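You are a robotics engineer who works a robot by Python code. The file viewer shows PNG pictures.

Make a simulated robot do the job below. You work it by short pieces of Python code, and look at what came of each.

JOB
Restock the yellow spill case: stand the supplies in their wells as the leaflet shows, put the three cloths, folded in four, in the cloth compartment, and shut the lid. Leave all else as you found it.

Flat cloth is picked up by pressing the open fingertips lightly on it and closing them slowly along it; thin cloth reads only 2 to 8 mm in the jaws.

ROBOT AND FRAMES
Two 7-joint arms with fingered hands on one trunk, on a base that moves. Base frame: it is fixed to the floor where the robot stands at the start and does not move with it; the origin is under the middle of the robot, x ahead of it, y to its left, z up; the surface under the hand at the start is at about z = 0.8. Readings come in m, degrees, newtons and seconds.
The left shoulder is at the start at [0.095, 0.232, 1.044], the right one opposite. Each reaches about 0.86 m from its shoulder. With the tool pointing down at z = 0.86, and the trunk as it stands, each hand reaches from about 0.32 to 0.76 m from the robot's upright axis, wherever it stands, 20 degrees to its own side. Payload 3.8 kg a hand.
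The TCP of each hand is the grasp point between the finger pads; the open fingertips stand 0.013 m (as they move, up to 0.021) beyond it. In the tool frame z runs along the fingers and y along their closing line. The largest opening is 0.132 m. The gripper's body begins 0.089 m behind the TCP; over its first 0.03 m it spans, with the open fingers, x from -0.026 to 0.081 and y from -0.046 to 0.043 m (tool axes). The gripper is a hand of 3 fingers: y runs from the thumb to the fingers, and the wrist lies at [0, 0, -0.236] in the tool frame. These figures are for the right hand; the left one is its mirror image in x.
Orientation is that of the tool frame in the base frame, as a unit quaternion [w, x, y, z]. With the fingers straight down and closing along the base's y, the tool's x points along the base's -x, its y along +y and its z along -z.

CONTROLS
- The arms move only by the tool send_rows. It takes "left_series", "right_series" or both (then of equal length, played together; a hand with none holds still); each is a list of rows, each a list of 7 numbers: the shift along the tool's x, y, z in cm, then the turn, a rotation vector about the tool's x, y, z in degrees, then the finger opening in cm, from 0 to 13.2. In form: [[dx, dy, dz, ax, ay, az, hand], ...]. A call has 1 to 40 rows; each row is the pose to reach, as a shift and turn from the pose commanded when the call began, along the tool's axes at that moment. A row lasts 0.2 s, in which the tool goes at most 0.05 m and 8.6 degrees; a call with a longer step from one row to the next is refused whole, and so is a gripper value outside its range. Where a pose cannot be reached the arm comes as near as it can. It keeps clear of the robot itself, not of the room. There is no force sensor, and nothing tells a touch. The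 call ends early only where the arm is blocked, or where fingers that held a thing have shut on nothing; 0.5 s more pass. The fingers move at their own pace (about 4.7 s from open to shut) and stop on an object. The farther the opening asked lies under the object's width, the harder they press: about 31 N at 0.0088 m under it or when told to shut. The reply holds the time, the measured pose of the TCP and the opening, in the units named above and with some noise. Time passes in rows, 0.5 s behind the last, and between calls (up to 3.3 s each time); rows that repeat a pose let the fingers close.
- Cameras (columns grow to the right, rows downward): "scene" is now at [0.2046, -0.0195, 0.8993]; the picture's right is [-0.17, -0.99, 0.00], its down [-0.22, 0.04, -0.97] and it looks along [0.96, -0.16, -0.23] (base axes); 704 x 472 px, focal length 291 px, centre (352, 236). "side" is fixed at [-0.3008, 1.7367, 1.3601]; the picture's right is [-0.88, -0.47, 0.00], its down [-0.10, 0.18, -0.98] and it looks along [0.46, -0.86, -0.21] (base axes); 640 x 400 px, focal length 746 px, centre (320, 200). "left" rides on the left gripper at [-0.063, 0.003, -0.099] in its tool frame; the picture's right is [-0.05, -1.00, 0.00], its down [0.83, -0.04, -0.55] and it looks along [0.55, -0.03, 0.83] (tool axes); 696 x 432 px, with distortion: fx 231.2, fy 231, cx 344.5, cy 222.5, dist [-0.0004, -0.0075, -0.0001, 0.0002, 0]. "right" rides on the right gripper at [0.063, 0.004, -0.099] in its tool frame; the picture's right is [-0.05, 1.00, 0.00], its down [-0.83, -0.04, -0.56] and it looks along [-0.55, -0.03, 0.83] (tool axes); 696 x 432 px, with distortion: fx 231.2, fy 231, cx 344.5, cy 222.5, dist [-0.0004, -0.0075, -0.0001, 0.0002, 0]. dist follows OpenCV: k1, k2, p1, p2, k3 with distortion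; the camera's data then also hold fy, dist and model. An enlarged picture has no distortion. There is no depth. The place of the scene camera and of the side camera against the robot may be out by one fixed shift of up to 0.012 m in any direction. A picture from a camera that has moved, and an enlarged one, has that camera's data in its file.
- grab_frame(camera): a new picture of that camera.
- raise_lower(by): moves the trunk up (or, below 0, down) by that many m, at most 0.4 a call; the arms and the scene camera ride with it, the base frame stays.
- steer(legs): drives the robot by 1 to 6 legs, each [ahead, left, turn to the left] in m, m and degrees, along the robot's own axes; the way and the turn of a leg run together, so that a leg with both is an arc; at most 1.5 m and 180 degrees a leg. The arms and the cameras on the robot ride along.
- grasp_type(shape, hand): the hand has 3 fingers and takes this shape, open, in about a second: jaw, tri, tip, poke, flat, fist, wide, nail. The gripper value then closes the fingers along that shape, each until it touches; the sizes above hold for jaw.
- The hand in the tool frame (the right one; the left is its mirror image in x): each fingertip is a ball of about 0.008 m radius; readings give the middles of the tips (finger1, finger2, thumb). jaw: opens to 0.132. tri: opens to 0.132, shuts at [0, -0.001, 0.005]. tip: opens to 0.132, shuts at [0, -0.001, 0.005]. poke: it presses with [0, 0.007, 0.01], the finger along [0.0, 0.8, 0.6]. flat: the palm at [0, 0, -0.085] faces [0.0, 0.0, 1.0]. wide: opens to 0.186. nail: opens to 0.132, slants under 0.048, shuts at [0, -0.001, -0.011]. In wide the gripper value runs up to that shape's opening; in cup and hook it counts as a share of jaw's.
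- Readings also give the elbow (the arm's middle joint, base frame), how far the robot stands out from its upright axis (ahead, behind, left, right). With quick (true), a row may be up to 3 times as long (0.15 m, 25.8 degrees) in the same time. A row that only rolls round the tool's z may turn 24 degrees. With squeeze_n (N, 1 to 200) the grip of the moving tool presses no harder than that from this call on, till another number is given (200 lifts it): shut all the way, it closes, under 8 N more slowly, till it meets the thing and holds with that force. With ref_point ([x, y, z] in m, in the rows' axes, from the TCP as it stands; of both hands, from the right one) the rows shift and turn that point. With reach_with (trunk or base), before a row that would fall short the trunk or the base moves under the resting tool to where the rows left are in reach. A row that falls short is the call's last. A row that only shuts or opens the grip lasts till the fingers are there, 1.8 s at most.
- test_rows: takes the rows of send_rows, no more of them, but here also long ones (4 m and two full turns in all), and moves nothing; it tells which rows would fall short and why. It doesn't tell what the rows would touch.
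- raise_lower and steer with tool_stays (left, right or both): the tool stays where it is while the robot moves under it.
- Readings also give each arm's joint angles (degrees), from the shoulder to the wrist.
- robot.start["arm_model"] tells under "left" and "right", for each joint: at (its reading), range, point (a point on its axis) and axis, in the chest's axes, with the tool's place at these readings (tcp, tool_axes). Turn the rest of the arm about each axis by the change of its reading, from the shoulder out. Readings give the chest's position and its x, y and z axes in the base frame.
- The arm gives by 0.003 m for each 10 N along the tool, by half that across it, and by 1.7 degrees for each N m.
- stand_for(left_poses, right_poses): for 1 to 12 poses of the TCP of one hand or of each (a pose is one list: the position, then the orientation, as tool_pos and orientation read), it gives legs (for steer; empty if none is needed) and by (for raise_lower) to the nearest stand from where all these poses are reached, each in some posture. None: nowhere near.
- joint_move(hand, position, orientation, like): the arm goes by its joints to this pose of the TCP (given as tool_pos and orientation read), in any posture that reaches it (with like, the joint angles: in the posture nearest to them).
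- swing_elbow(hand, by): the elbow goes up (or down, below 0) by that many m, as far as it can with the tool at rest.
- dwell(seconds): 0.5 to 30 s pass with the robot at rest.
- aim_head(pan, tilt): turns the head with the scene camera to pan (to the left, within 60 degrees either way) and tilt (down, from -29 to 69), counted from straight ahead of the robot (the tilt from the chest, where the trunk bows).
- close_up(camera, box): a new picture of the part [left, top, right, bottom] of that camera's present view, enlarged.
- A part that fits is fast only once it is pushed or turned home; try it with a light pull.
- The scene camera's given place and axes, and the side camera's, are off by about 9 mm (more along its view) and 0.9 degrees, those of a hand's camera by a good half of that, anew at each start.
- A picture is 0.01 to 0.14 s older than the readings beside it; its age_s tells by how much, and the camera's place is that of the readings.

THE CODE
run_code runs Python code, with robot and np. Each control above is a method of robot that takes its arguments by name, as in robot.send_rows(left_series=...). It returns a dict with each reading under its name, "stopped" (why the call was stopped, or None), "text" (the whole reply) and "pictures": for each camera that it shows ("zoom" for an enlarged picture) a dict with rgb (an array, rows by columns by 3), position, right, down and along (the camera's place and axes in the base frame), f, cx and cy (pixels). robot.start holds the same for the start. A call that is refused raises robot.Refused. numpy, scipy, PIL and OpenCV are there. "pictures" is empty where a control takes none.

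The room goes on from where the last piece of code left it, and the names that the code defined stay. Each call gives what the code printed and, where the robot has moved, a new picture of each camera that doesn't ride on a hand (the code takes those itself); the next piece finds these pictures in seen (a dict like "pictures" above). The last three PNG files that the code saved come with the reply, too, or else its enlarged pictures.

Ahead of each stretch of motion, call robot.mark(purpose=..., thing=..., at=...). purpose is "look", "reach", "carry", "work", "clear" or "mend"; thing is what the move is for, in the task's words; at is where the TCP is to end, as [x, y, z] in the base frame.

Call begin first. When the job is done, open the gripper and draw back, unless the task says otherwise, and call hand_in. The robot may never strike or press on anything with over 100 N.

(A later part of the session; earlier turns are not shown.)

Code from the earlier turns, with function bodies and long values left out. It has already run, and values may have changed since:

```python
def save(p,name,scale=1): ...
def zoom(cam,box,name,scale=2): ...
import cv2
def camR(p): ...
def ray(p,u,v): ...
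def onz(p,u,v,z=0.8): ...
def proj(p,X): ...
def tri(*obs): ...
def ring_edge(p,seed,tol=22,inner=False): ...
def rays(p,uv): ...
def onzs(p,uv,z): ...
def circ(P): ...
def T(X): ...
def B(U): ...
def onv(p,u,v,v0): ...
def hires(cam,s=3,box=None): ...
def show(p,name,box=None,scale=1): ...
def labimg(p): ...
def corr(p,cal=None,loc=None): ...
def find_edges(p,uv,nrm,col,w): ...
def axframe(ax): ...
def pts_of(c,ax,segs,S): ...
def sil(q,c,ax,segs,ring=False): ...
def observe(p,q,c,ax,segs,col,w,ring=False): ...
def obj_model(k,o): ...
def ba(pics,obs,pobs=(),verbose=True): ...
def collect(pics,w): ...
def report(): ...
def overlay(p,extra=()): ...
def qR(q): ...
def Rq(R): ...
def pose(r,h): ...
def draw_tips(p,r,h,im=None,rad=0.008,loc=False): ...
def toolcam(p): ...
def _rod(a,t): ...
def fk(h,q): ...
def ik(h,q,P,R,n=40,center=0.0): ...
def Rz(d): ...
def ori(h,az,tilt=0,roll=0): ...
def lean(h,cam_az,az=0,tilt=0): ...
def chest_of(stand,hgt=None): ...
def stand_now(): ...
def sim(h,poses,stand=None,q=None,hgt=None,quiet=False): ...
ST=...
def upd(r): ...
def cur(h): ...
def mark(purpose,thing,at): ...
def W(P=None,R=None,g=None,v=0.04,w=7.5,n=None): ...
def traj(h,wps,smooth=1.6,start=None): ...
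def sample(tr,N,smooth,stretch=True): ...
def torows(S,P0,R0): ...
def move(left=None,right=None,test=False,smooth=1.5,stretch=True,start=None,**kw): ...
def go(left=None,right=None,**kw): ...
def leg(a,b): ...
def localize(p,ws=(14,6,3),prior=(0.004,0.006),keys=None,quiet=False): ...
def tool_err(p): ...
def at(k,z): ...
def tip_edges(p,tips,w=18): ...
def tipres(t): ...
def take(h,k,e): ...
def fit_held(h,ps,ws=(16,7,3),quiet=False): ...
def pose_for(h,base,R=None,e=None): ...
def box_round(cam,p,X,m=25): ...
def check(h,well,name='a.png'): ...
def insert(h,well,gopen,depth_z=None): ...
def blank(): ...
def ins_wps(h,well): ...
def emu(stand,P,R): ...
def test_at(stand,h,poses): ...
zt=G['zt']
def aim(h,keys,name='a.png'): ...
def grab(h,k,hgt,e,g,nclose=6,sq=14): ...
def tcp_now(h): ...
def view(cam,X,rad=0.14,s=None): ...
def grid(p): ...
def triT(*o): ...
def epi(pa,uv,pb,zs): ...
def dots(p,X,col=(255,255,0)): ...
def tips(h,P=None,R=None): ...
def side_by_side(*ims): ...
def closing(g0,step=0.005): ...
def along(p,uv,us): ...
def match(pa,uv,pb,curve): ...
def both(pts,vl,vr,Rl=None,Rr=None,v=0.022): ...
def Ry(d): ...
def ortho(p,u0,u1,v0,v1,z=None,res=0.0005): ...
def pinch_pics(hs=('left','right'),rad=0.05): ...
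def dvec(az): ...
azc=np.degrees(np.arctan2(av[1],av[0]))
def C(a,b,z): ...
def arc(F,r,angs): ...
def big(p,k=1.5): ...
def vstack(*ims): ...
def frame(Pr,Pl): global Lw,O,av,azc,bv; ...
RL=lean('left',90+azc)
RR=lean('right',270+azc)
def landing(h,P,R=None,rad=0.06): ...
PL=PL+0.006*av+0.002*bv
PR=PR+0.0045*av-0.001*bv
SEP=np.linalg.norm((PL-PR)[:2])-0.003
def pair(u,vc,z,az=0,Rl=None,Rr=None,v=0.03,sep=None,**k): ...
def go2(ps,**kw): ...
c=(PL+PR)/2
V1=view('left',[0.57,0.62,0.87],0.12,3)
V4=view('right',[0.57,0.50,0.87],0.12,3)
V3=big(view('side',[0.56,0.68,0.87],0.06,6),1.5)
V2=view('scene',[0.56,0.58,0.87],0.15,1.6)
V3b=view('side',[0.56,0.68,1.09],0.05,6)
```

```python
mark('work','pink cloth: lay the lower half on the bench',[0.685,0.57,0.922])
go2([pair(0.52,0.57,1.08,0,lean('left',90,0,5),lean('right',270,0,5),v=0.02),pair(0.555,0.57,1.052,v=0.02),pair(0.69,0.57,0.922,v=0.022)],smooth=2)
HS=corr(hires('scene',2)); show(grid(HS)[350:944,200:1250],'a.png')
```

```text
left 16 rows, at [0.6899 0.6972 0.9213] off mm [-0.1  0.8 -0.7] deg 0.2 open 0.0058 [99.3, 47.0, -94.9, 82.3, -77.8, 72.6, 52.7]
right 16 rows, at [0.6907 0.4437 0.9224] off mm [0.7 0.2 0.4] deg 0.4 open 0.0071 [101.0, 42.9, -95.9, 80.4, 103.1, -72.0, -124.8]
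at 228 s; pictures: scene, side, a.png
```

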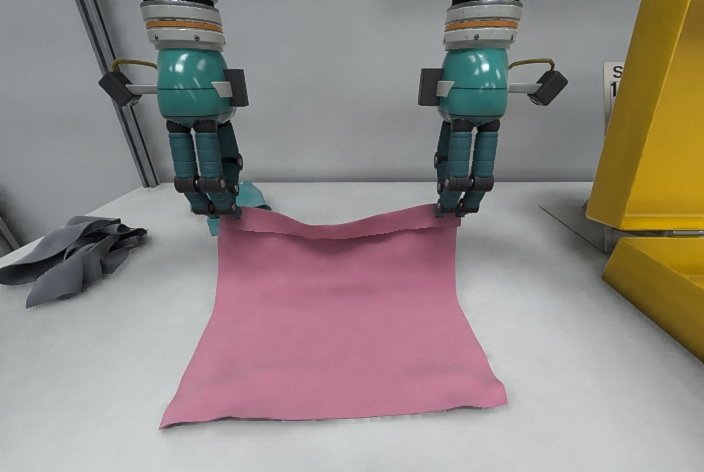

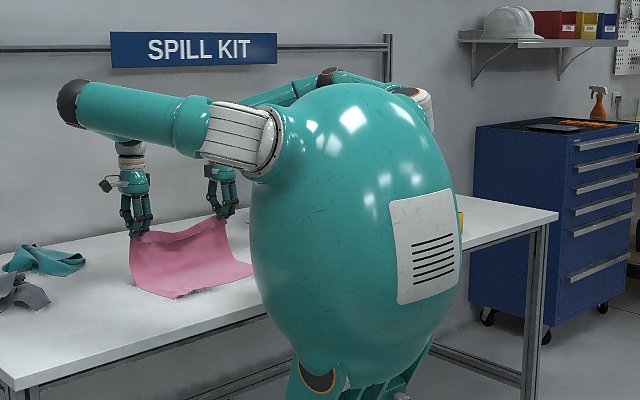

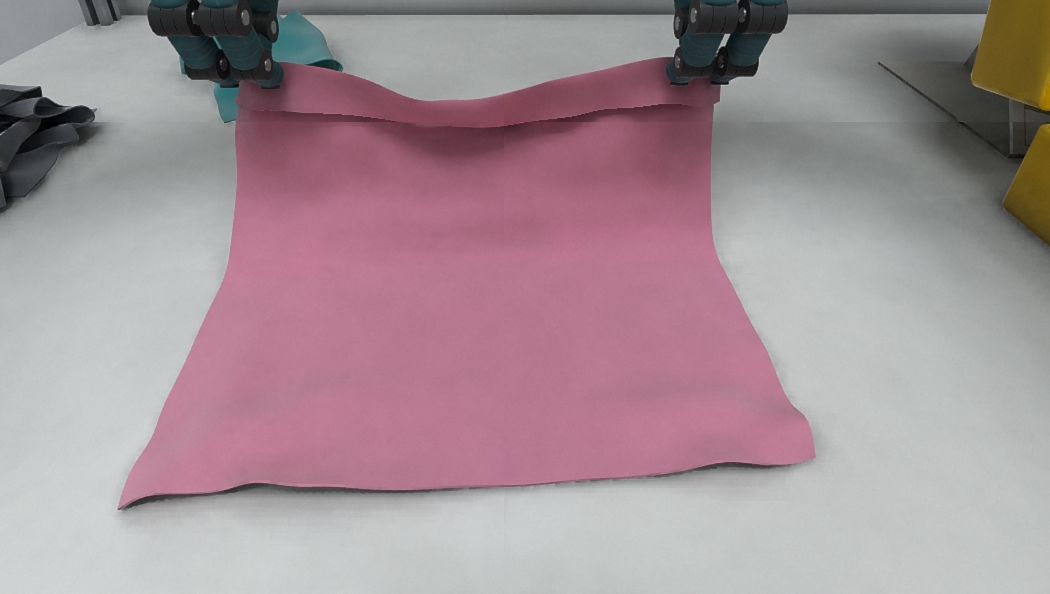

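```python
Hc=T(onzs(HS,[(318,860),(1015,808),(560,841),(800,828),(428,625),(916,600)],zt+0.001)); print(Hc)
frame(Hc[1],Hc[0]+[0.003,0,0]); print(Lw,azc)
SEP=0.258; bm=Lw/2
def pairC(a,z,tilt=0,v=0.02,bm_=None,**k):
    c=C(a,bm if bm_ is None else bm_,z); return pair(c[0],c[1],z,azc,lean('left',90+azc,180+azc,tilt),lean('right',270+azc,180+azc,tilt),v=v,**k)
# the thumb holds the cloth 0.055 from the edge at its lowest point, 0.012 under the TCP
ps=[pairC(0.147-0.092*np.cos(np.radians(t))-0.004,0.818+0.092*np.sin(np.radians(t)),tl) for t,tl in ((85,0),(62,5),(40,10),(22,12))]
mark('work','pink cloth: first fold',C(0.05,bm,0.82))
go2(ps)
HS=corr(hires('scene',2)); V3=view('side',[0.58,0.66,0.83],0.1,6); show(side_by_side(grid(HS)[520:944,250:1150],grid(V3)[100:]),'a.png')
```

```text
[[0.5142 0.7092 0.8044]
 [0.5326 0.4227 0.8044]
 [0.5207 0.6143 0.8044]
 [0.525  0.5157 0.8044]
 [0.6458 0.7195 0.8044]
 [0.6643 0.4221 0.8044]]
0.286918968973597 3.070628622418638
left 9 rows, at [0.5759 0.6968 0.853 ] off mm [ 0.2 -1.1  0.5] deg 0.3 open 0.0054 [93.6, 50.0, -98.8, 97.5, -75.9, 68.8, 63.9]
right 9 rows, at [0.5895 0.4402 0.8528] off mm [ 0.1 -0.   0.3] deg 0.2 open 0.0058 [94.3, 44.3, -98.1, 91.9, 105.1, -70.8, -121.6]
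at 231 s; pictures: scene, side, a.png
```

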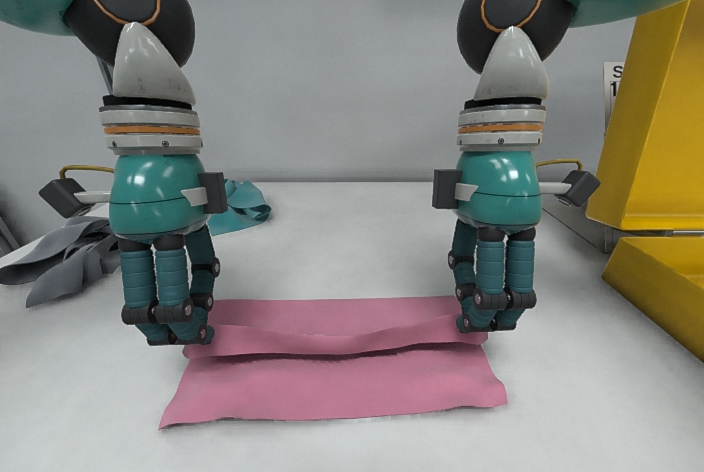

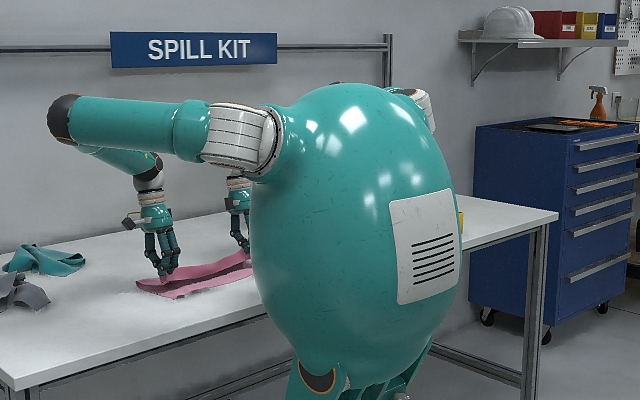

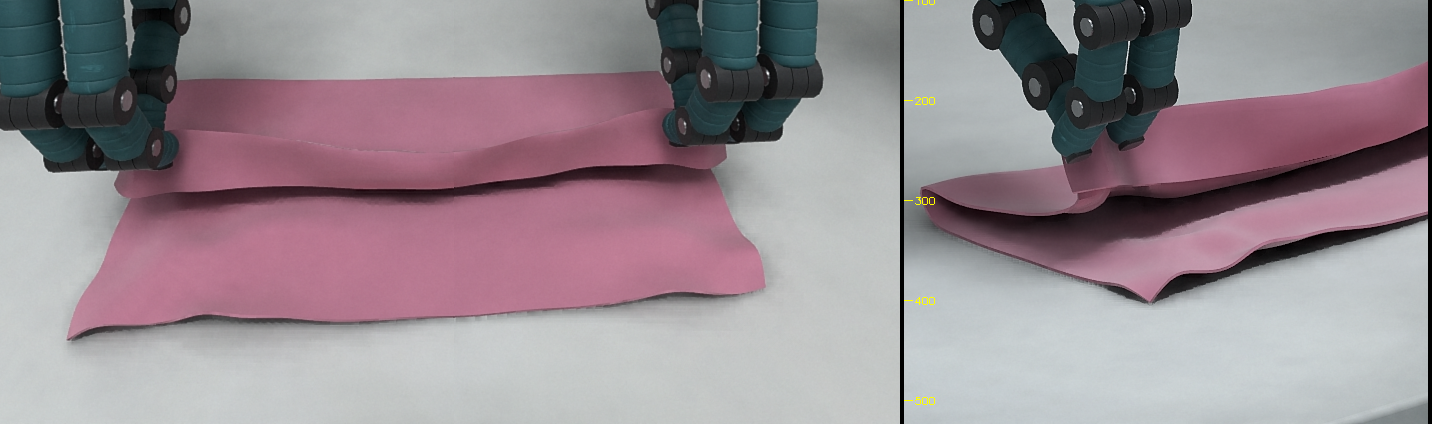

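```python
HL=corr(hires('left',2)); HR=corr(hires('right',2))
print(onv(V3,17,192,0.716),T(onzs(HS,[(450,599),(650,597),(900,591)],0.812)))
show(side_by_side(ortho(HL,0.48,0.72,0.62,0.78,z=0.808),ortho(HR,0.48,0.72,0.37,0.53,z=0.808),ortho(HS,0.48,0.72,0.39,0.75,z=0.806)),'a.png')
```

```text
[0.661  0.716  0.8522] [[0.6597 0.7099 0.812 ]
 [0.66   0.5877 0.812 ]
 [0.6637 0.4335 0.812 ]]
at 236 s; pictures: a.png
```

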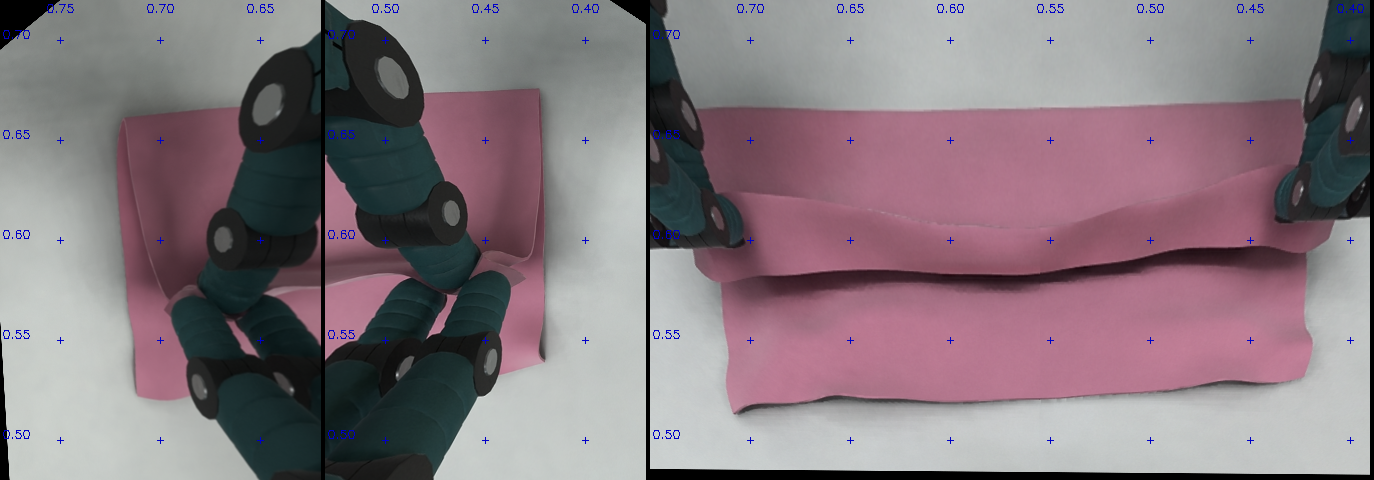

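```python
def set_and_spread(a0,zl,zr,gmax=0.036):
    """land the lip, then open with the thumb standing still"""
    wl,wr=[],[]
    def add(a,dz,tilt,g,**k):
        l,r_=pairC(a,0,tilt,**k); l['P'][2]=zl+dz; r_['P'][2]=zr+dz; l['g']=r_['g']=g; wl.append(l); wr.append(r_)
    add(a0-0.010,0.017,10,0.0,v=0.012); add(a0,0.002,2,0.0,v=0.008); add(a0,0,0,0.004,n=2)
    for g in np.arange(0.008,gmax+1e-6,0.004): add(a0-0.002-g/2,0,0,float(g),n=1)
    add(a0-0.004-gmax/2,0,0,gmax,n=1.5); add(a0-0.006-gmax/2,0.03,0,gmax,v=0.015)
    return wl,wr
wl,wr=set_and_spread(0.056,0.8160,0.8170)
go(left=wl,right=wr,smooth=1.0)
HS=corr(hires('scene',2)); HL=corr(hires('left',2)); HR=corr(hires('right',2))
show(side_by_side(ortho(HL,0.48,0.72,0.62,0.78,z=0.808),ortho(HR,0.48,0.72,0.37,0.53,z=0.808),ortho(HS,0.48,0.72,0.39,0.75,z=0.806)),'a.png')
```

```text
left 19 rows, at [0.5505 0.697  0.8465] off mm [0.6 0.5 0.5] deg 0.4 open 0.0347 [96.0, 54.1, -103.0, 114.5, -93.9, 60.9, 82.4]
right 19 rows, at [0.5642 0.4383 0.8474] off mm [ 0.4 -0.6  0.4] deg 0.2 open 0.036 [96.8, 49.3, -102.2, 110.0, 88.1, -61.7, -103.3]
at 240 s; pictures: scene, side, a.png
```

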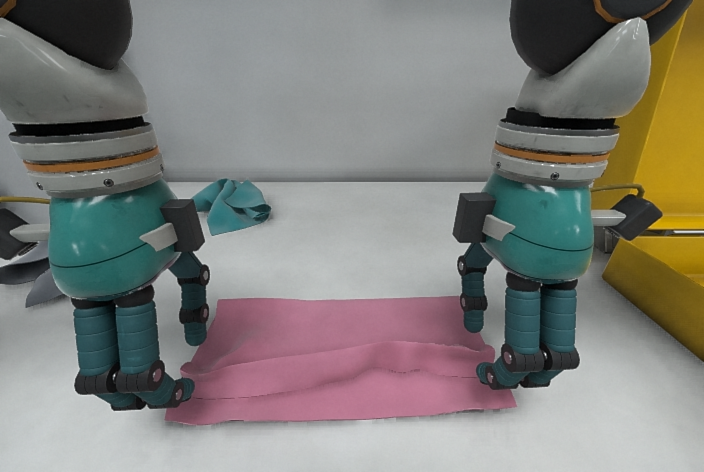

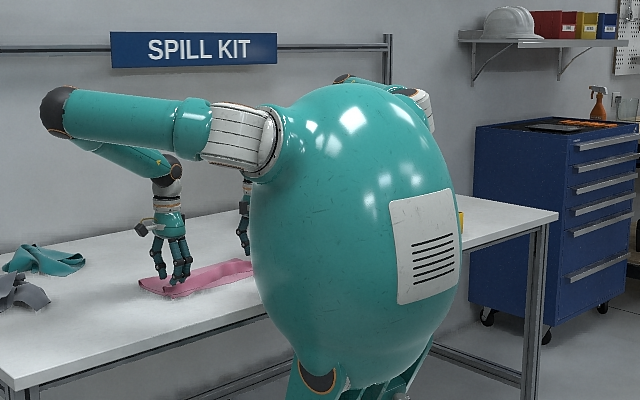

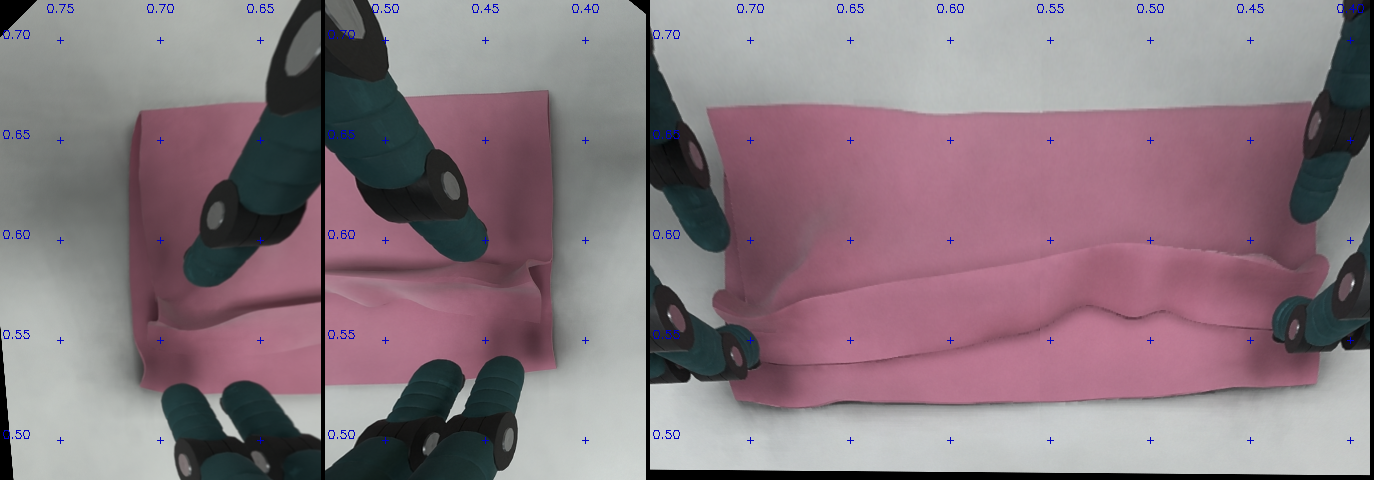

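```python
def stroke(P,az,g0,g1,R=None,n=None):
    """thumb pins, the fingers stroke toward az"""
    w=[W(P+[0,0,0.02],R,g0,v=0.02,n=n or 4),W(P,v=0.01),W(n=1)]
    for g in np.arange(g0+0.004,g1+1e-6,0.004): w.append(W(P+(g-g0)/2*dvec(az),None,float(g),n=1))
    return w+[W(n=1.5),W(P+(g1-g0)/2*dvec(az)+[0,0,0.035],v=0.015)]
mark('work','pink cloth: smooth the top layer to the hem',[0.56,0.57,0.815])
go(left=stroke(np.array([0.569,0.682,0.8145]),183,0.018,0.046),right=stroke(np.array([0.587,0.452,0.8155]),183,0.018,0.050),smooth=1.0)
HS=corr(hires('scene',2)); HL=corr(hires('left',2)); HR=corr(hires('right',2))
show(side_by_side(ortho(HL,0.48,0.72,0.62,0.78,z=0.808),ortho(HR,0.48,0.72,0.37,0.53,z=0.808),ortho(HS,0.48,0.72,0.39,0.75,z=0.806)),'a.png')
```

```text
left 20 rows, at [0.5545 0.6815 0.8497] off mm [-0.5  0.2  0.2] deg 0.0 open 0.0449 [96.8, 51.6, -102.6, 112.8, -92.7, 61.3, 83.0]
right 20 rows, at [0.5706 0.4516 0.8508] off mm [-0.5  0.4  0.3] deg 0.0 open 0.0496 [97.2, 47.2, -101.3, 107.8, 89.3, -62.5, -103.6]
at 245 s; pictures: scene, side, a.png
```

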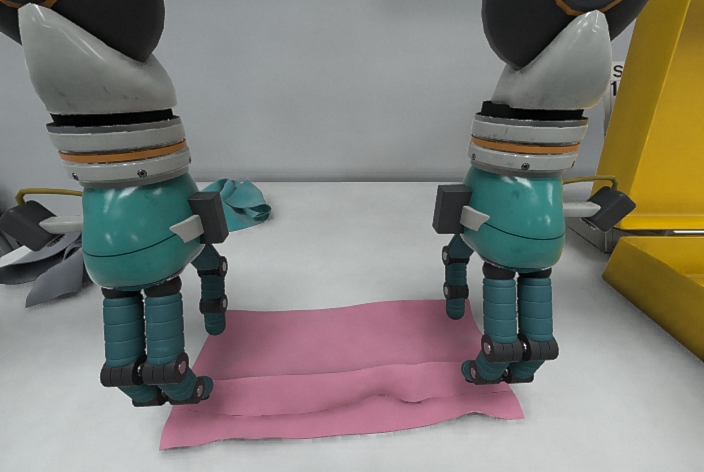

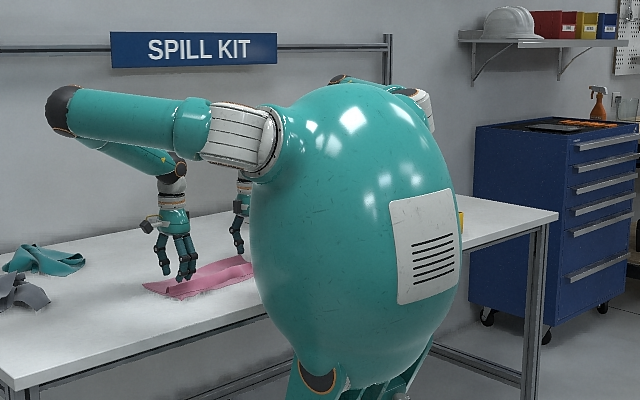

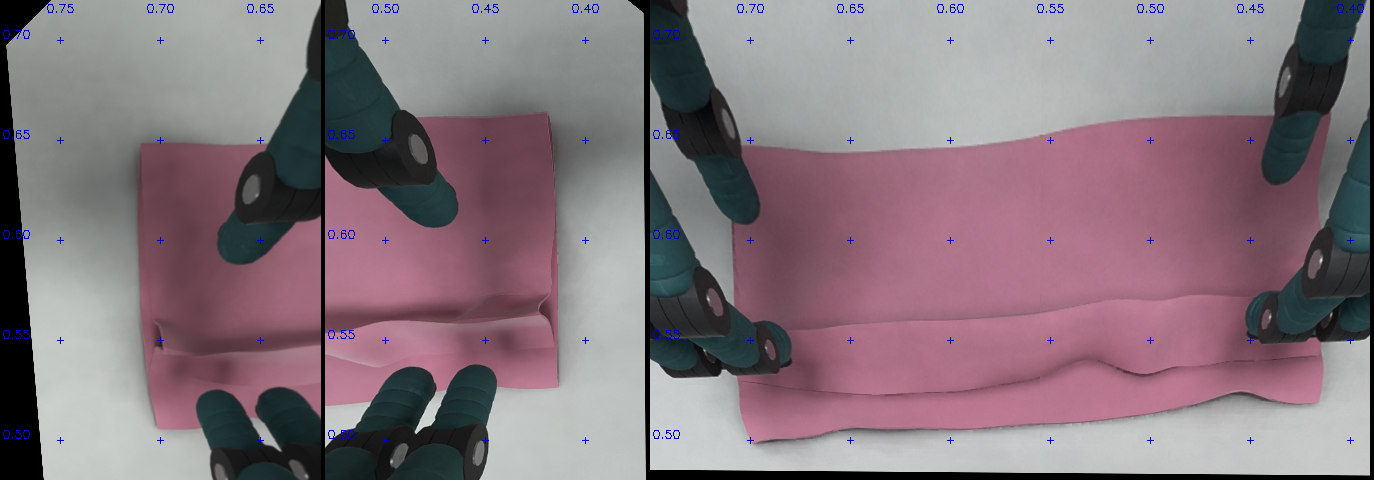

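```python
PR=np.array([0.586,0.5615,0.815]); RR=lean('right',182)
mark('reach','pink cloth: middle of the strip',PR)
go(left=[W([0.62,0.80,0.96],v=0.035),W([0.66,0.86,1.02],lean('left',45,20,10))],right=[W(PR+[0,-0.02,0.05],RR,0.046,w=8.3),W(PR+[0,0,0.03],v=0.02)])
HR=corr(hires('right',2)); im=ortho(HR,0.48,0.70,0.39,0.74,z=0.806)
for t in tips('right',PR): cv2.circle(im,(int((0.74-t[1])/0.0005),int((0.70-t[0])/0.0005)),4,(255,255,0),-1)
show(im,'a.png')
```

```text
left 14 rows, at [0.6599 0.8597 1.0199] off mm [-0.1 -0.3 -0.1] deg 0.3 open 0.0452 [105.7, 76.9, -94.8, 102.5, -82.8, 75.4, 0.9]
right 14 rows, at [0.5856 0.5611 0.8443] off mm [-0.4 -0.4 -0.7] deg 0.3 open 0.0462 [99.4, 28.3, -99.7, 91.2, 94.5, -63.9, -10.8]
at 248 s; pictures: scene, side, a.png
```

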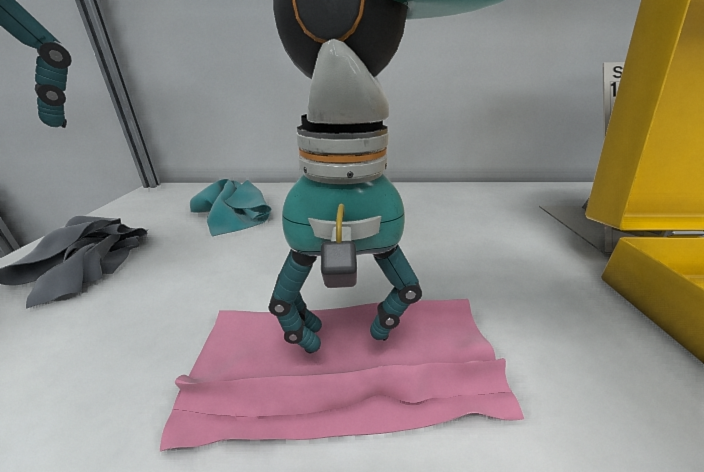

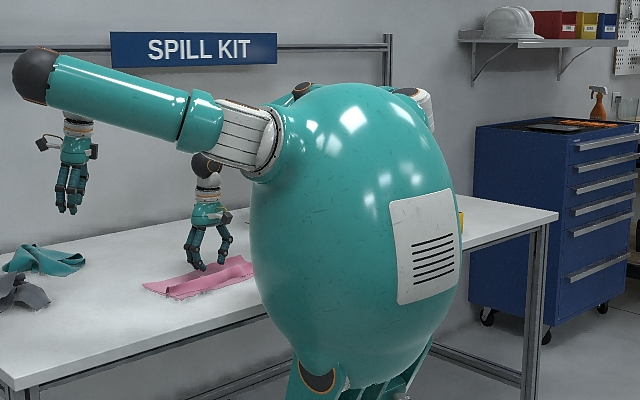

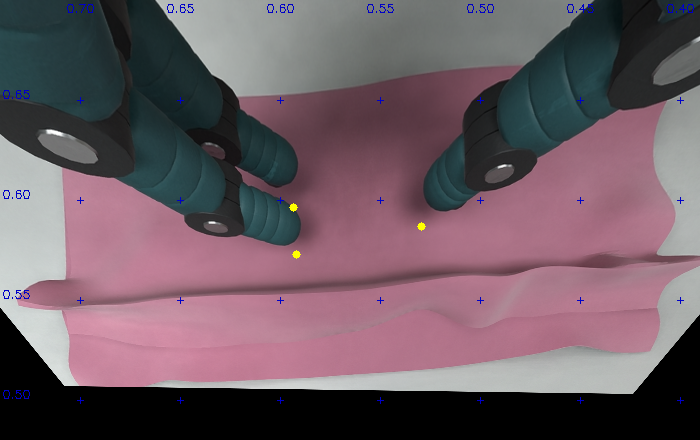

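```python
PR=np.array([0.586,0.5605,0.815])
go(right=[W(PR+[0,0,0.01],v=0.012),W(PR,v=0.008),W(n=1)]+closing(0.046),smooth=1.0,squeeze_n=25)
print(ST['right_fingertips']); a=grid(view('right',PR,0.06,1.8))
mark('work','pink cloth: second fold',PR+[0,0,0.2])
go(right=[W(PR+[0,0,0.07],v=0.015)],start={'right':(PR,RR)})
V3=view('side',[0.58,0.58,0.84],0.13,4); HS=corr(hires('scene',1.5)); show(side_by_side(a,grid(V3),grid(HS)[330:700,200:850]),'a.png')
```

```text
right 16 rows, at [0.5863 0.5615 0.8165] off mm [0.3 1.  1.5] deg 0.1 open 0.0099 [96.6, 26.5, -100.8, 88.9, 92.2, -62.3, -11.0]
[[0.0125, 0.0083, 0.003], [-0.0124, 0.0092, 0.0024], [-0.0002, -0.007, 0.0014]]
right 7 rows, at [0.5871 0.5607 0.8852] off mm [1.1 0.2 0.2] deg 0.3 open 0.0092 [103.0, 31.0, -97.1, 93.7, 97.7, -67.1, -11.2]
at 254 s; pictures: scene, side, a.png
```

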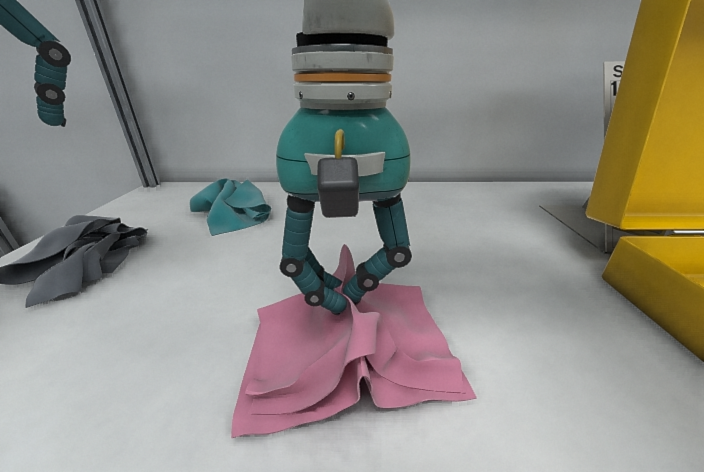

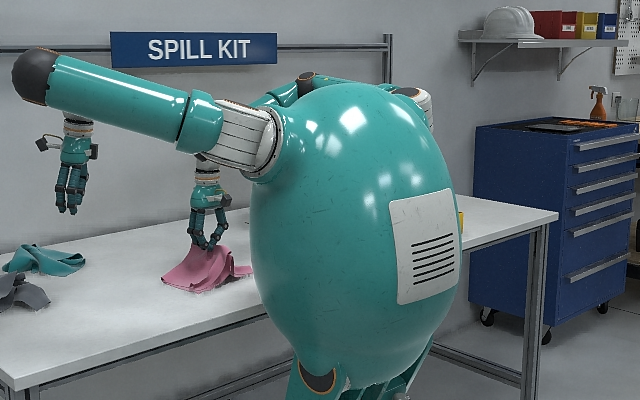

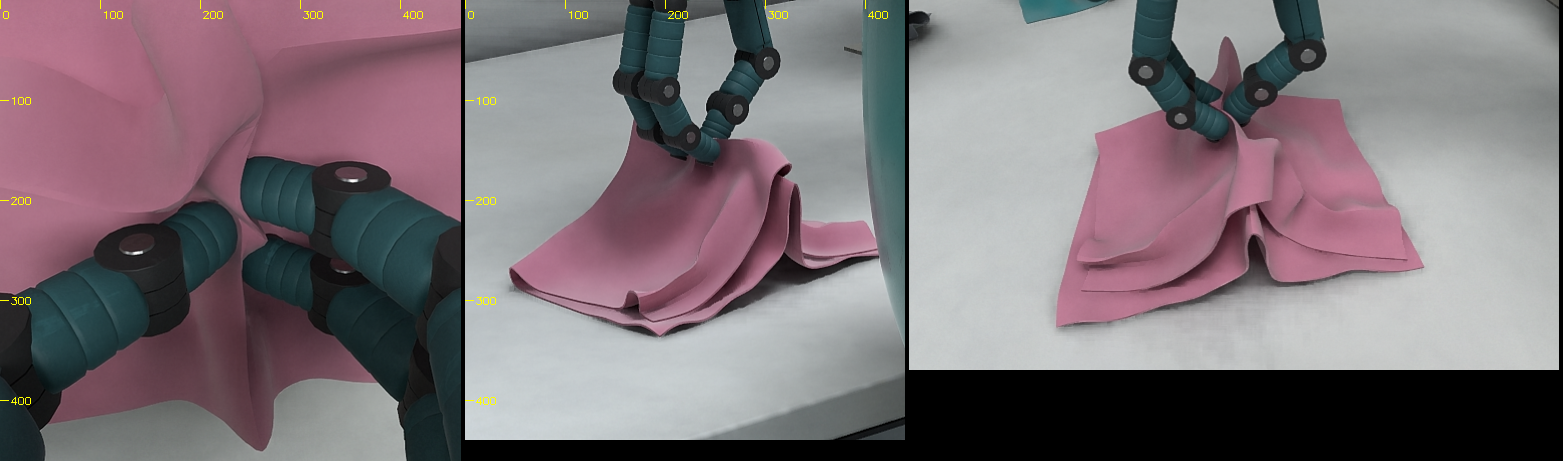

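```python
go(right=[W([0.587,0.555,0.96],v=0.02),W([0.60,0.47,1.02],lean('right',150),v=0.022,w=6)])
V3=view('side',[0.60,0.47,0.94],0.12,5); V2=view('scene',[0.60,0.47,0.94],0.12,2); show(side_by_side(grid(V3),grid(V2)),'a.png')
```

```text
right 11 rows, at [0.5994 0.4695 1.0201] off mm [-0.6 -0.5  0.1] deg 0.4 open 0.0088 [113.9, 51.1, -94.0, 102.6, 109.6, -76.1, 10.7]
at 257 s; pictures: scene, side, a.png
```

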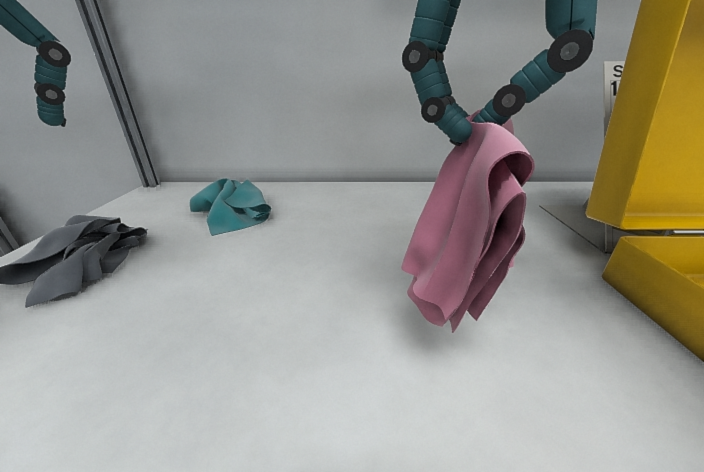

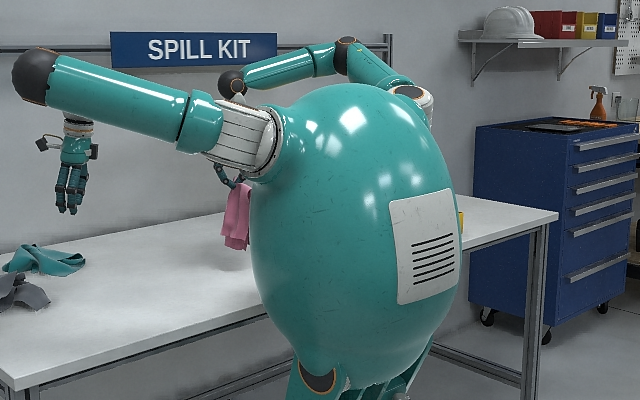

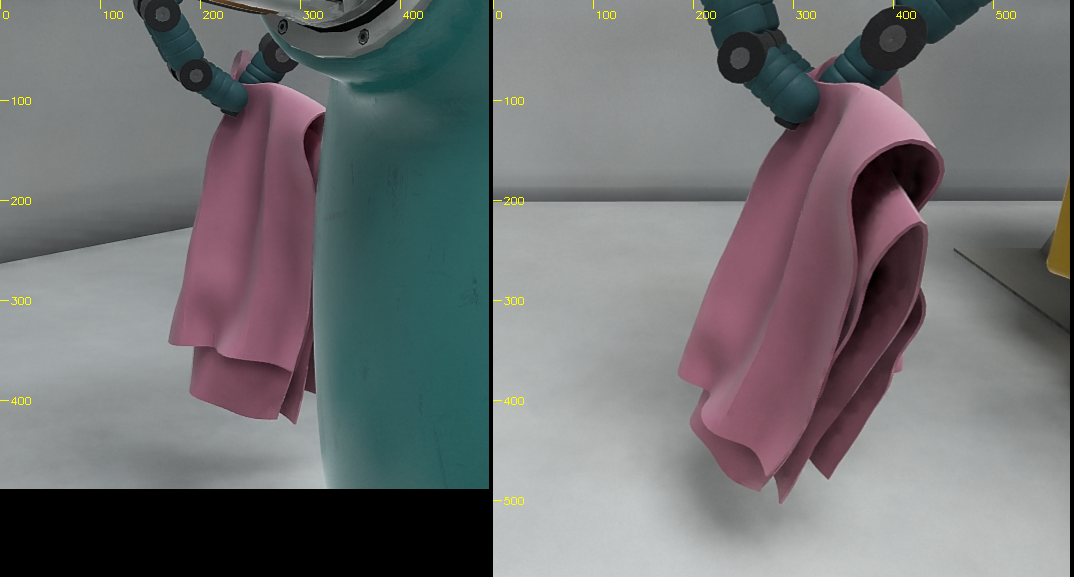

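```python
mark('carry','pink cloth',[0.62,0.36,1.04])
go(right=[W([0.62,0.37,1.045],lean('right',100),v=0.022,w=6)])
r=upd(robot.aim_head(pan=-30,tilt=28))
V2=view('scene',[0.62,0.37,0.96],0.12,2.5); V4=view('right',[0.62,0.37,0.98],0.10,2); show(side_by_side(grid(V2),grid(V4)),'a.png')
```

```text
right 10 rows, at [0.6199 0.3698 1.0438] off mm [-0.1 -0.2 -1.2] deg 0.5 open 0.0088 [117.2, 64.6, -100.6, 102.3, 113.6, -76.7, 45.2]
at 261 s; pictures: scene, side, a.png
```

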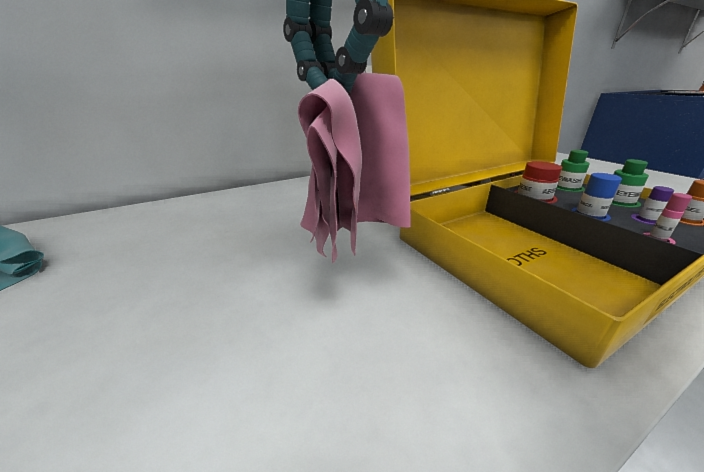

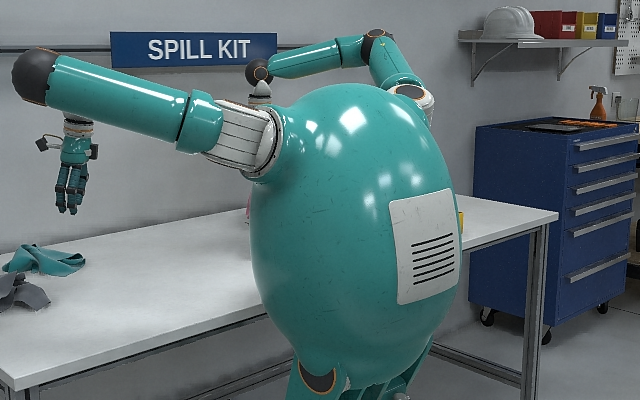

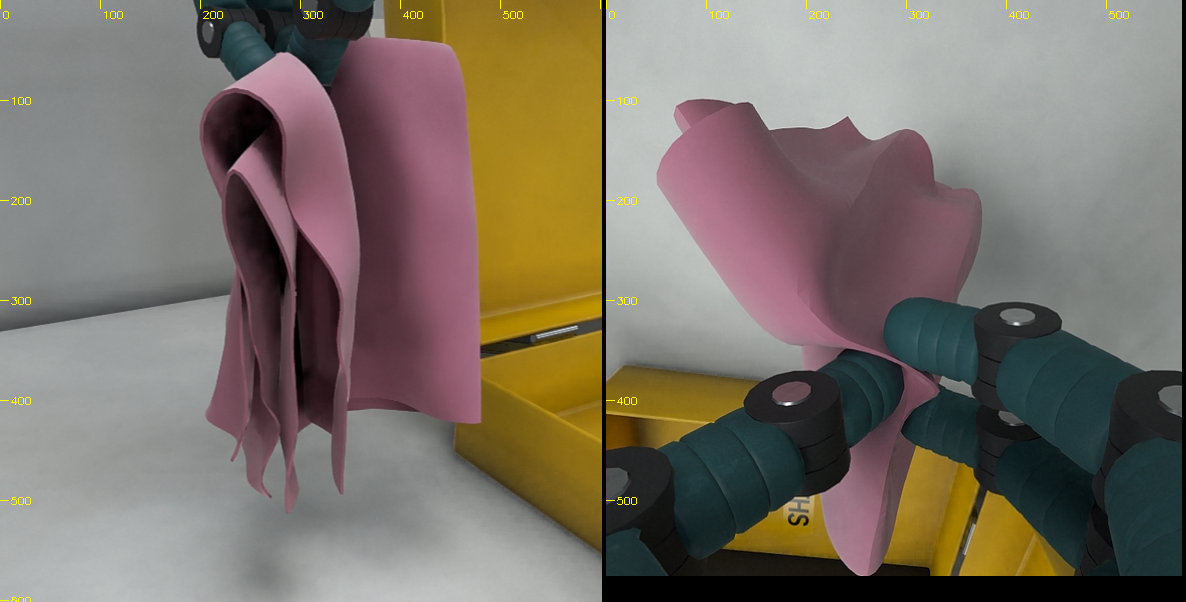

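```python
mark('carry','pink cloth',[0.505,0.105,0.84])
go(right=[W([0.60,0.27,1.05],lean('right',170),v=0.03,w=8),W([0.61,0.105,1.05],lean('right',268),v=0.03,w=8),W([0.645,0.105,0.99],v=0.022)])
r=upd(robot.aim_head(pan=-50,tilt=28))
V2=view('scene',[0.62,0.105,0.90],0.17,3); V4=corr(hires('right',1.2)); show(side_by_side(grid(V2),grid(V4)),'a.png')
```

```text
right 26 rows, at [0.6444 0.105  0.9912] off mm [-0.6 -0.   1.2] deg 0.3 open 0.0071 [95.3, 85.4, -92.6, 85.0, 105.7, -79.9, -160.7]
at 268 s; pictures: scene, side, a.png
```

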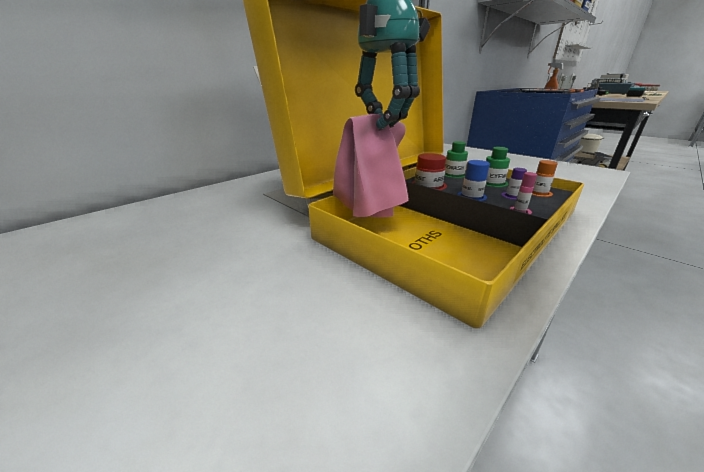

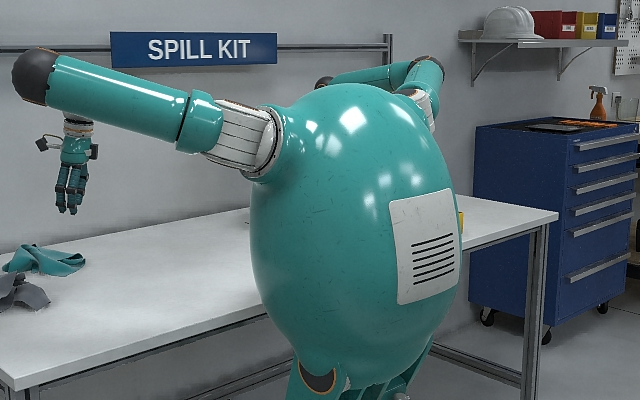

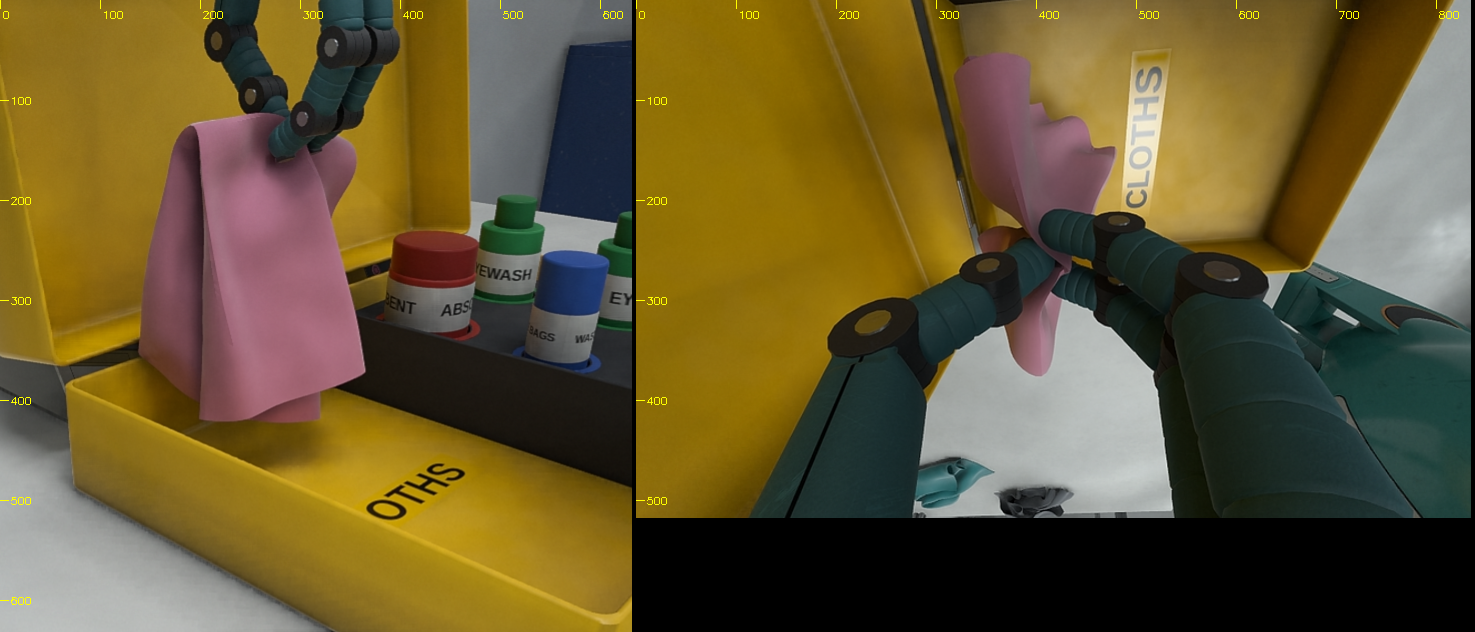

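```python
wr=[W([0.625,0.105,0.965],lean('right',268,0,4),v=0.018),W([0.565,0.105,0.90],lean('right',268,0,20),v=0.018),W([0.508,0.105,0.842],lean('right',268,0,35),v=0.018)]
go(right=wr)
V2=view('scene',[0.56,0.105,0.85],0.15,3); V4=corr(hires('right',1.2)); show(side_by_side(grid(V2),grid(V4)),'a.png')
```

```text
right 13 rows, at [0.5072 0.1055 0.8424] off mm [-0.8  0.5  0.4] deg 0.3 open 0.0071 [62.8, 109.9, -104.3, 130.5, 10.4, -25.7, -85.1]
at 271 s; pictures: scene, side, a.png
```

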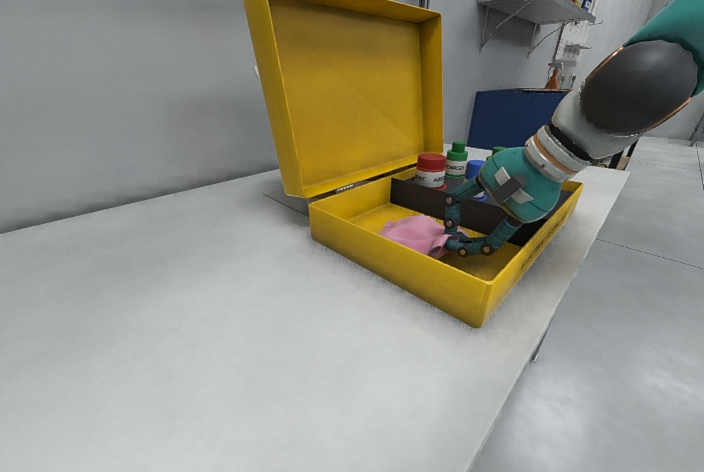

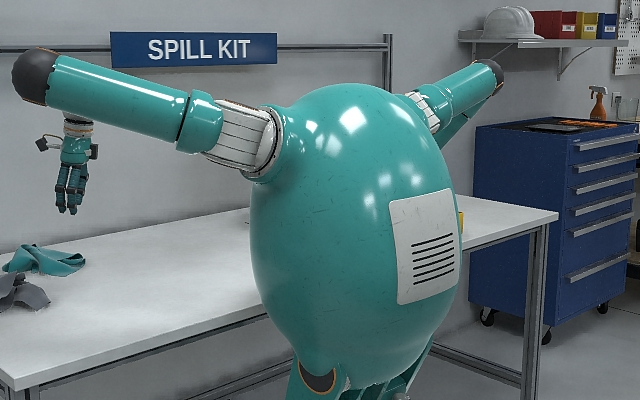

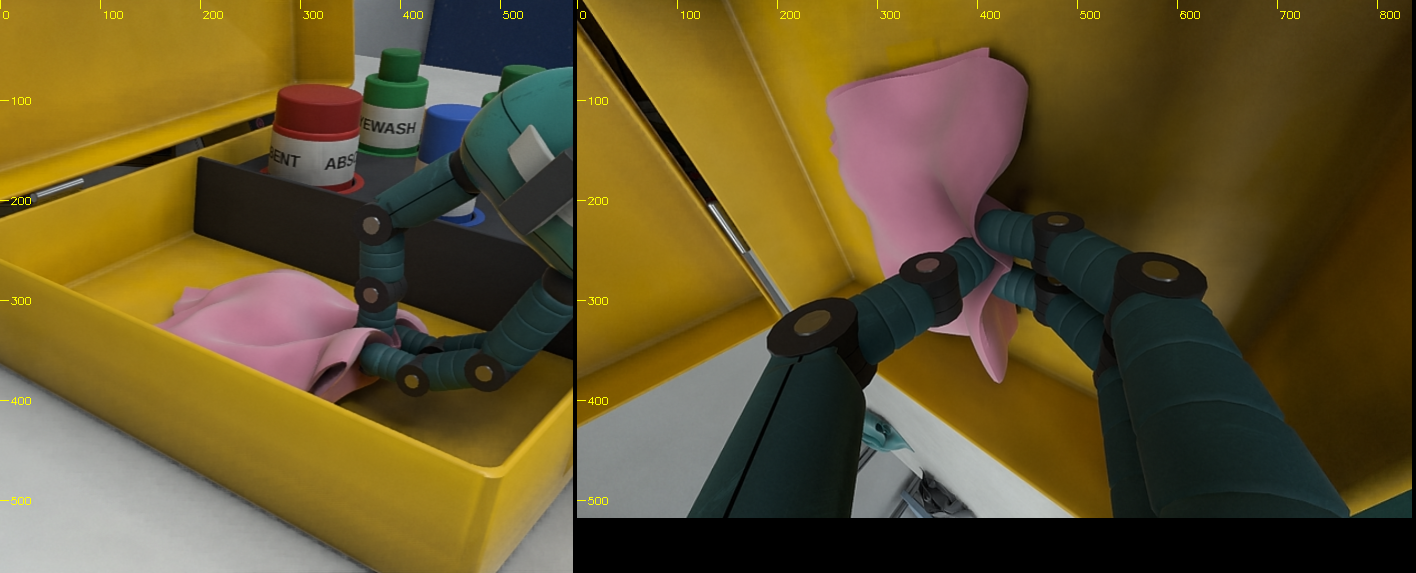

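```python
PR0,RR0=cur('right'); mark('clear','pink cloth',[0.53,0.12,0.97])
go(right=[W(PR0+[-0.003,0,0.002],g=0.03,n=5),W(PR0+[-0.018,0,0.022],v=0.012),W([0.51,0.11,0.93],lean('right',262,0,22),0.04,v=0.025),W([0.55,0.115,0.98],lean('right',255,0,8))])
V2=view('scene',[0.56,0.105,0.83],0.14,4); HR=corr(hires('right',2.5)); show(side_by_side(grid(V2),ortho(HR,0.40,0.72,-0.02,0.23,z=0.818)),'a.png')
```

```text
right 14 rows, at [0.5502 0.1144 0.9807] off mm [ 0.2 -0.6  0.7] deg 0.4 open 0.0394 [75.1, 105.7, -73.5, 115.3, 98.3, -69.7, -137.4]
at 275 s; pictures: scene, side, a.png
```

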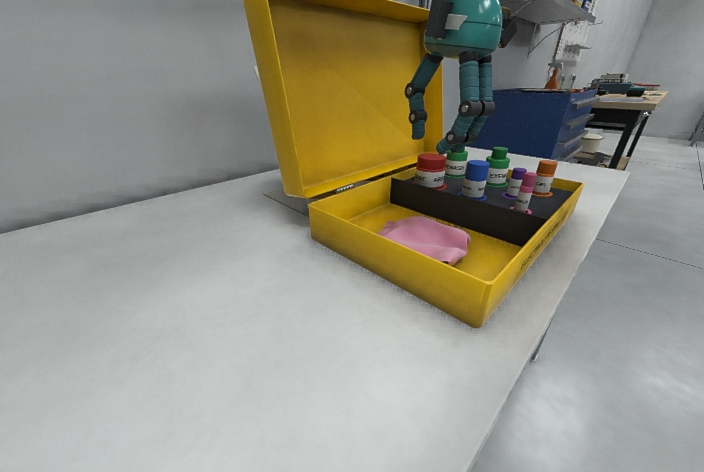

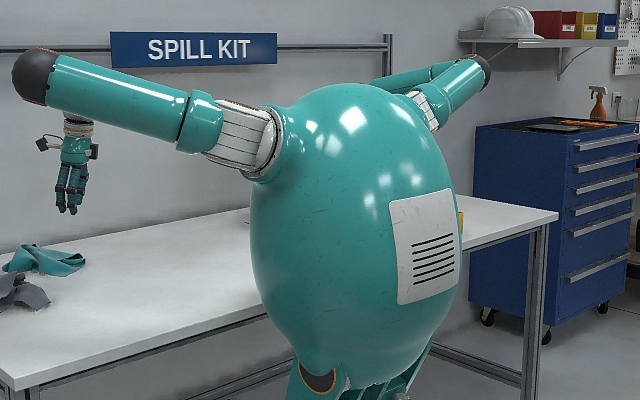

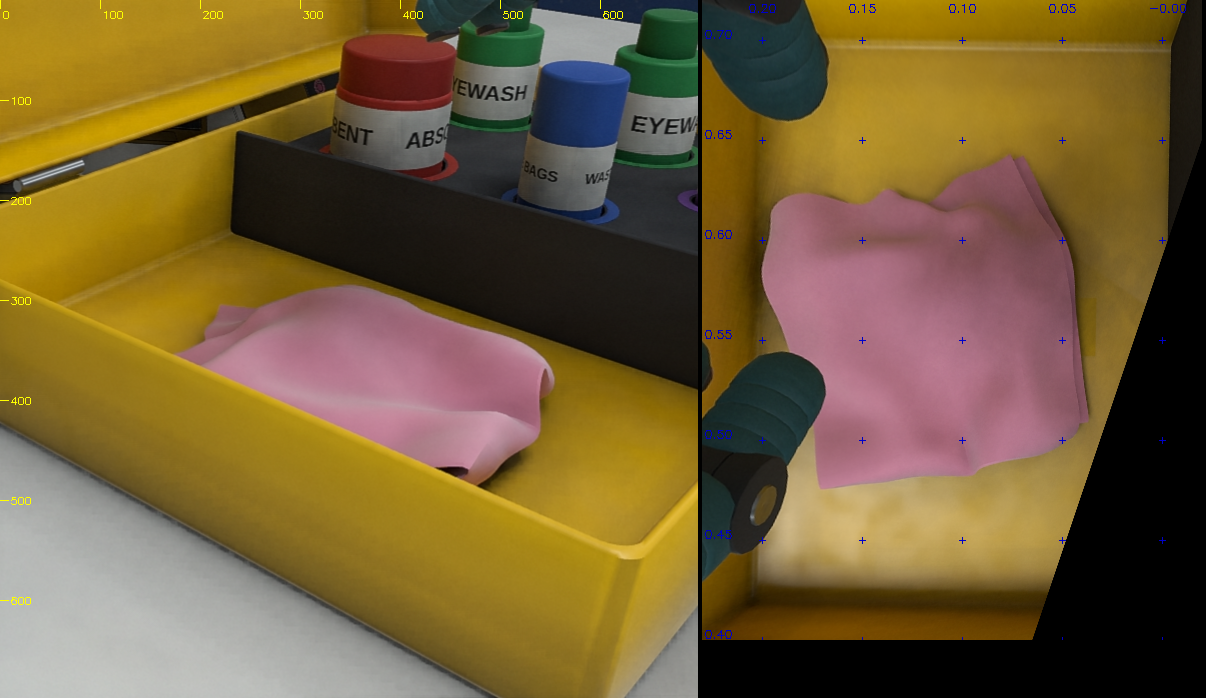

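```python
V4=view('right',[0.56,0.10,0.82],0.11,3.2); V2=view('scene',[0.55,0.105,0.83],0.085,6); show(side_by_side(grid(V4),grid(V2)),'a.png')
```

```text
at 275 s; pictures: a.png
```

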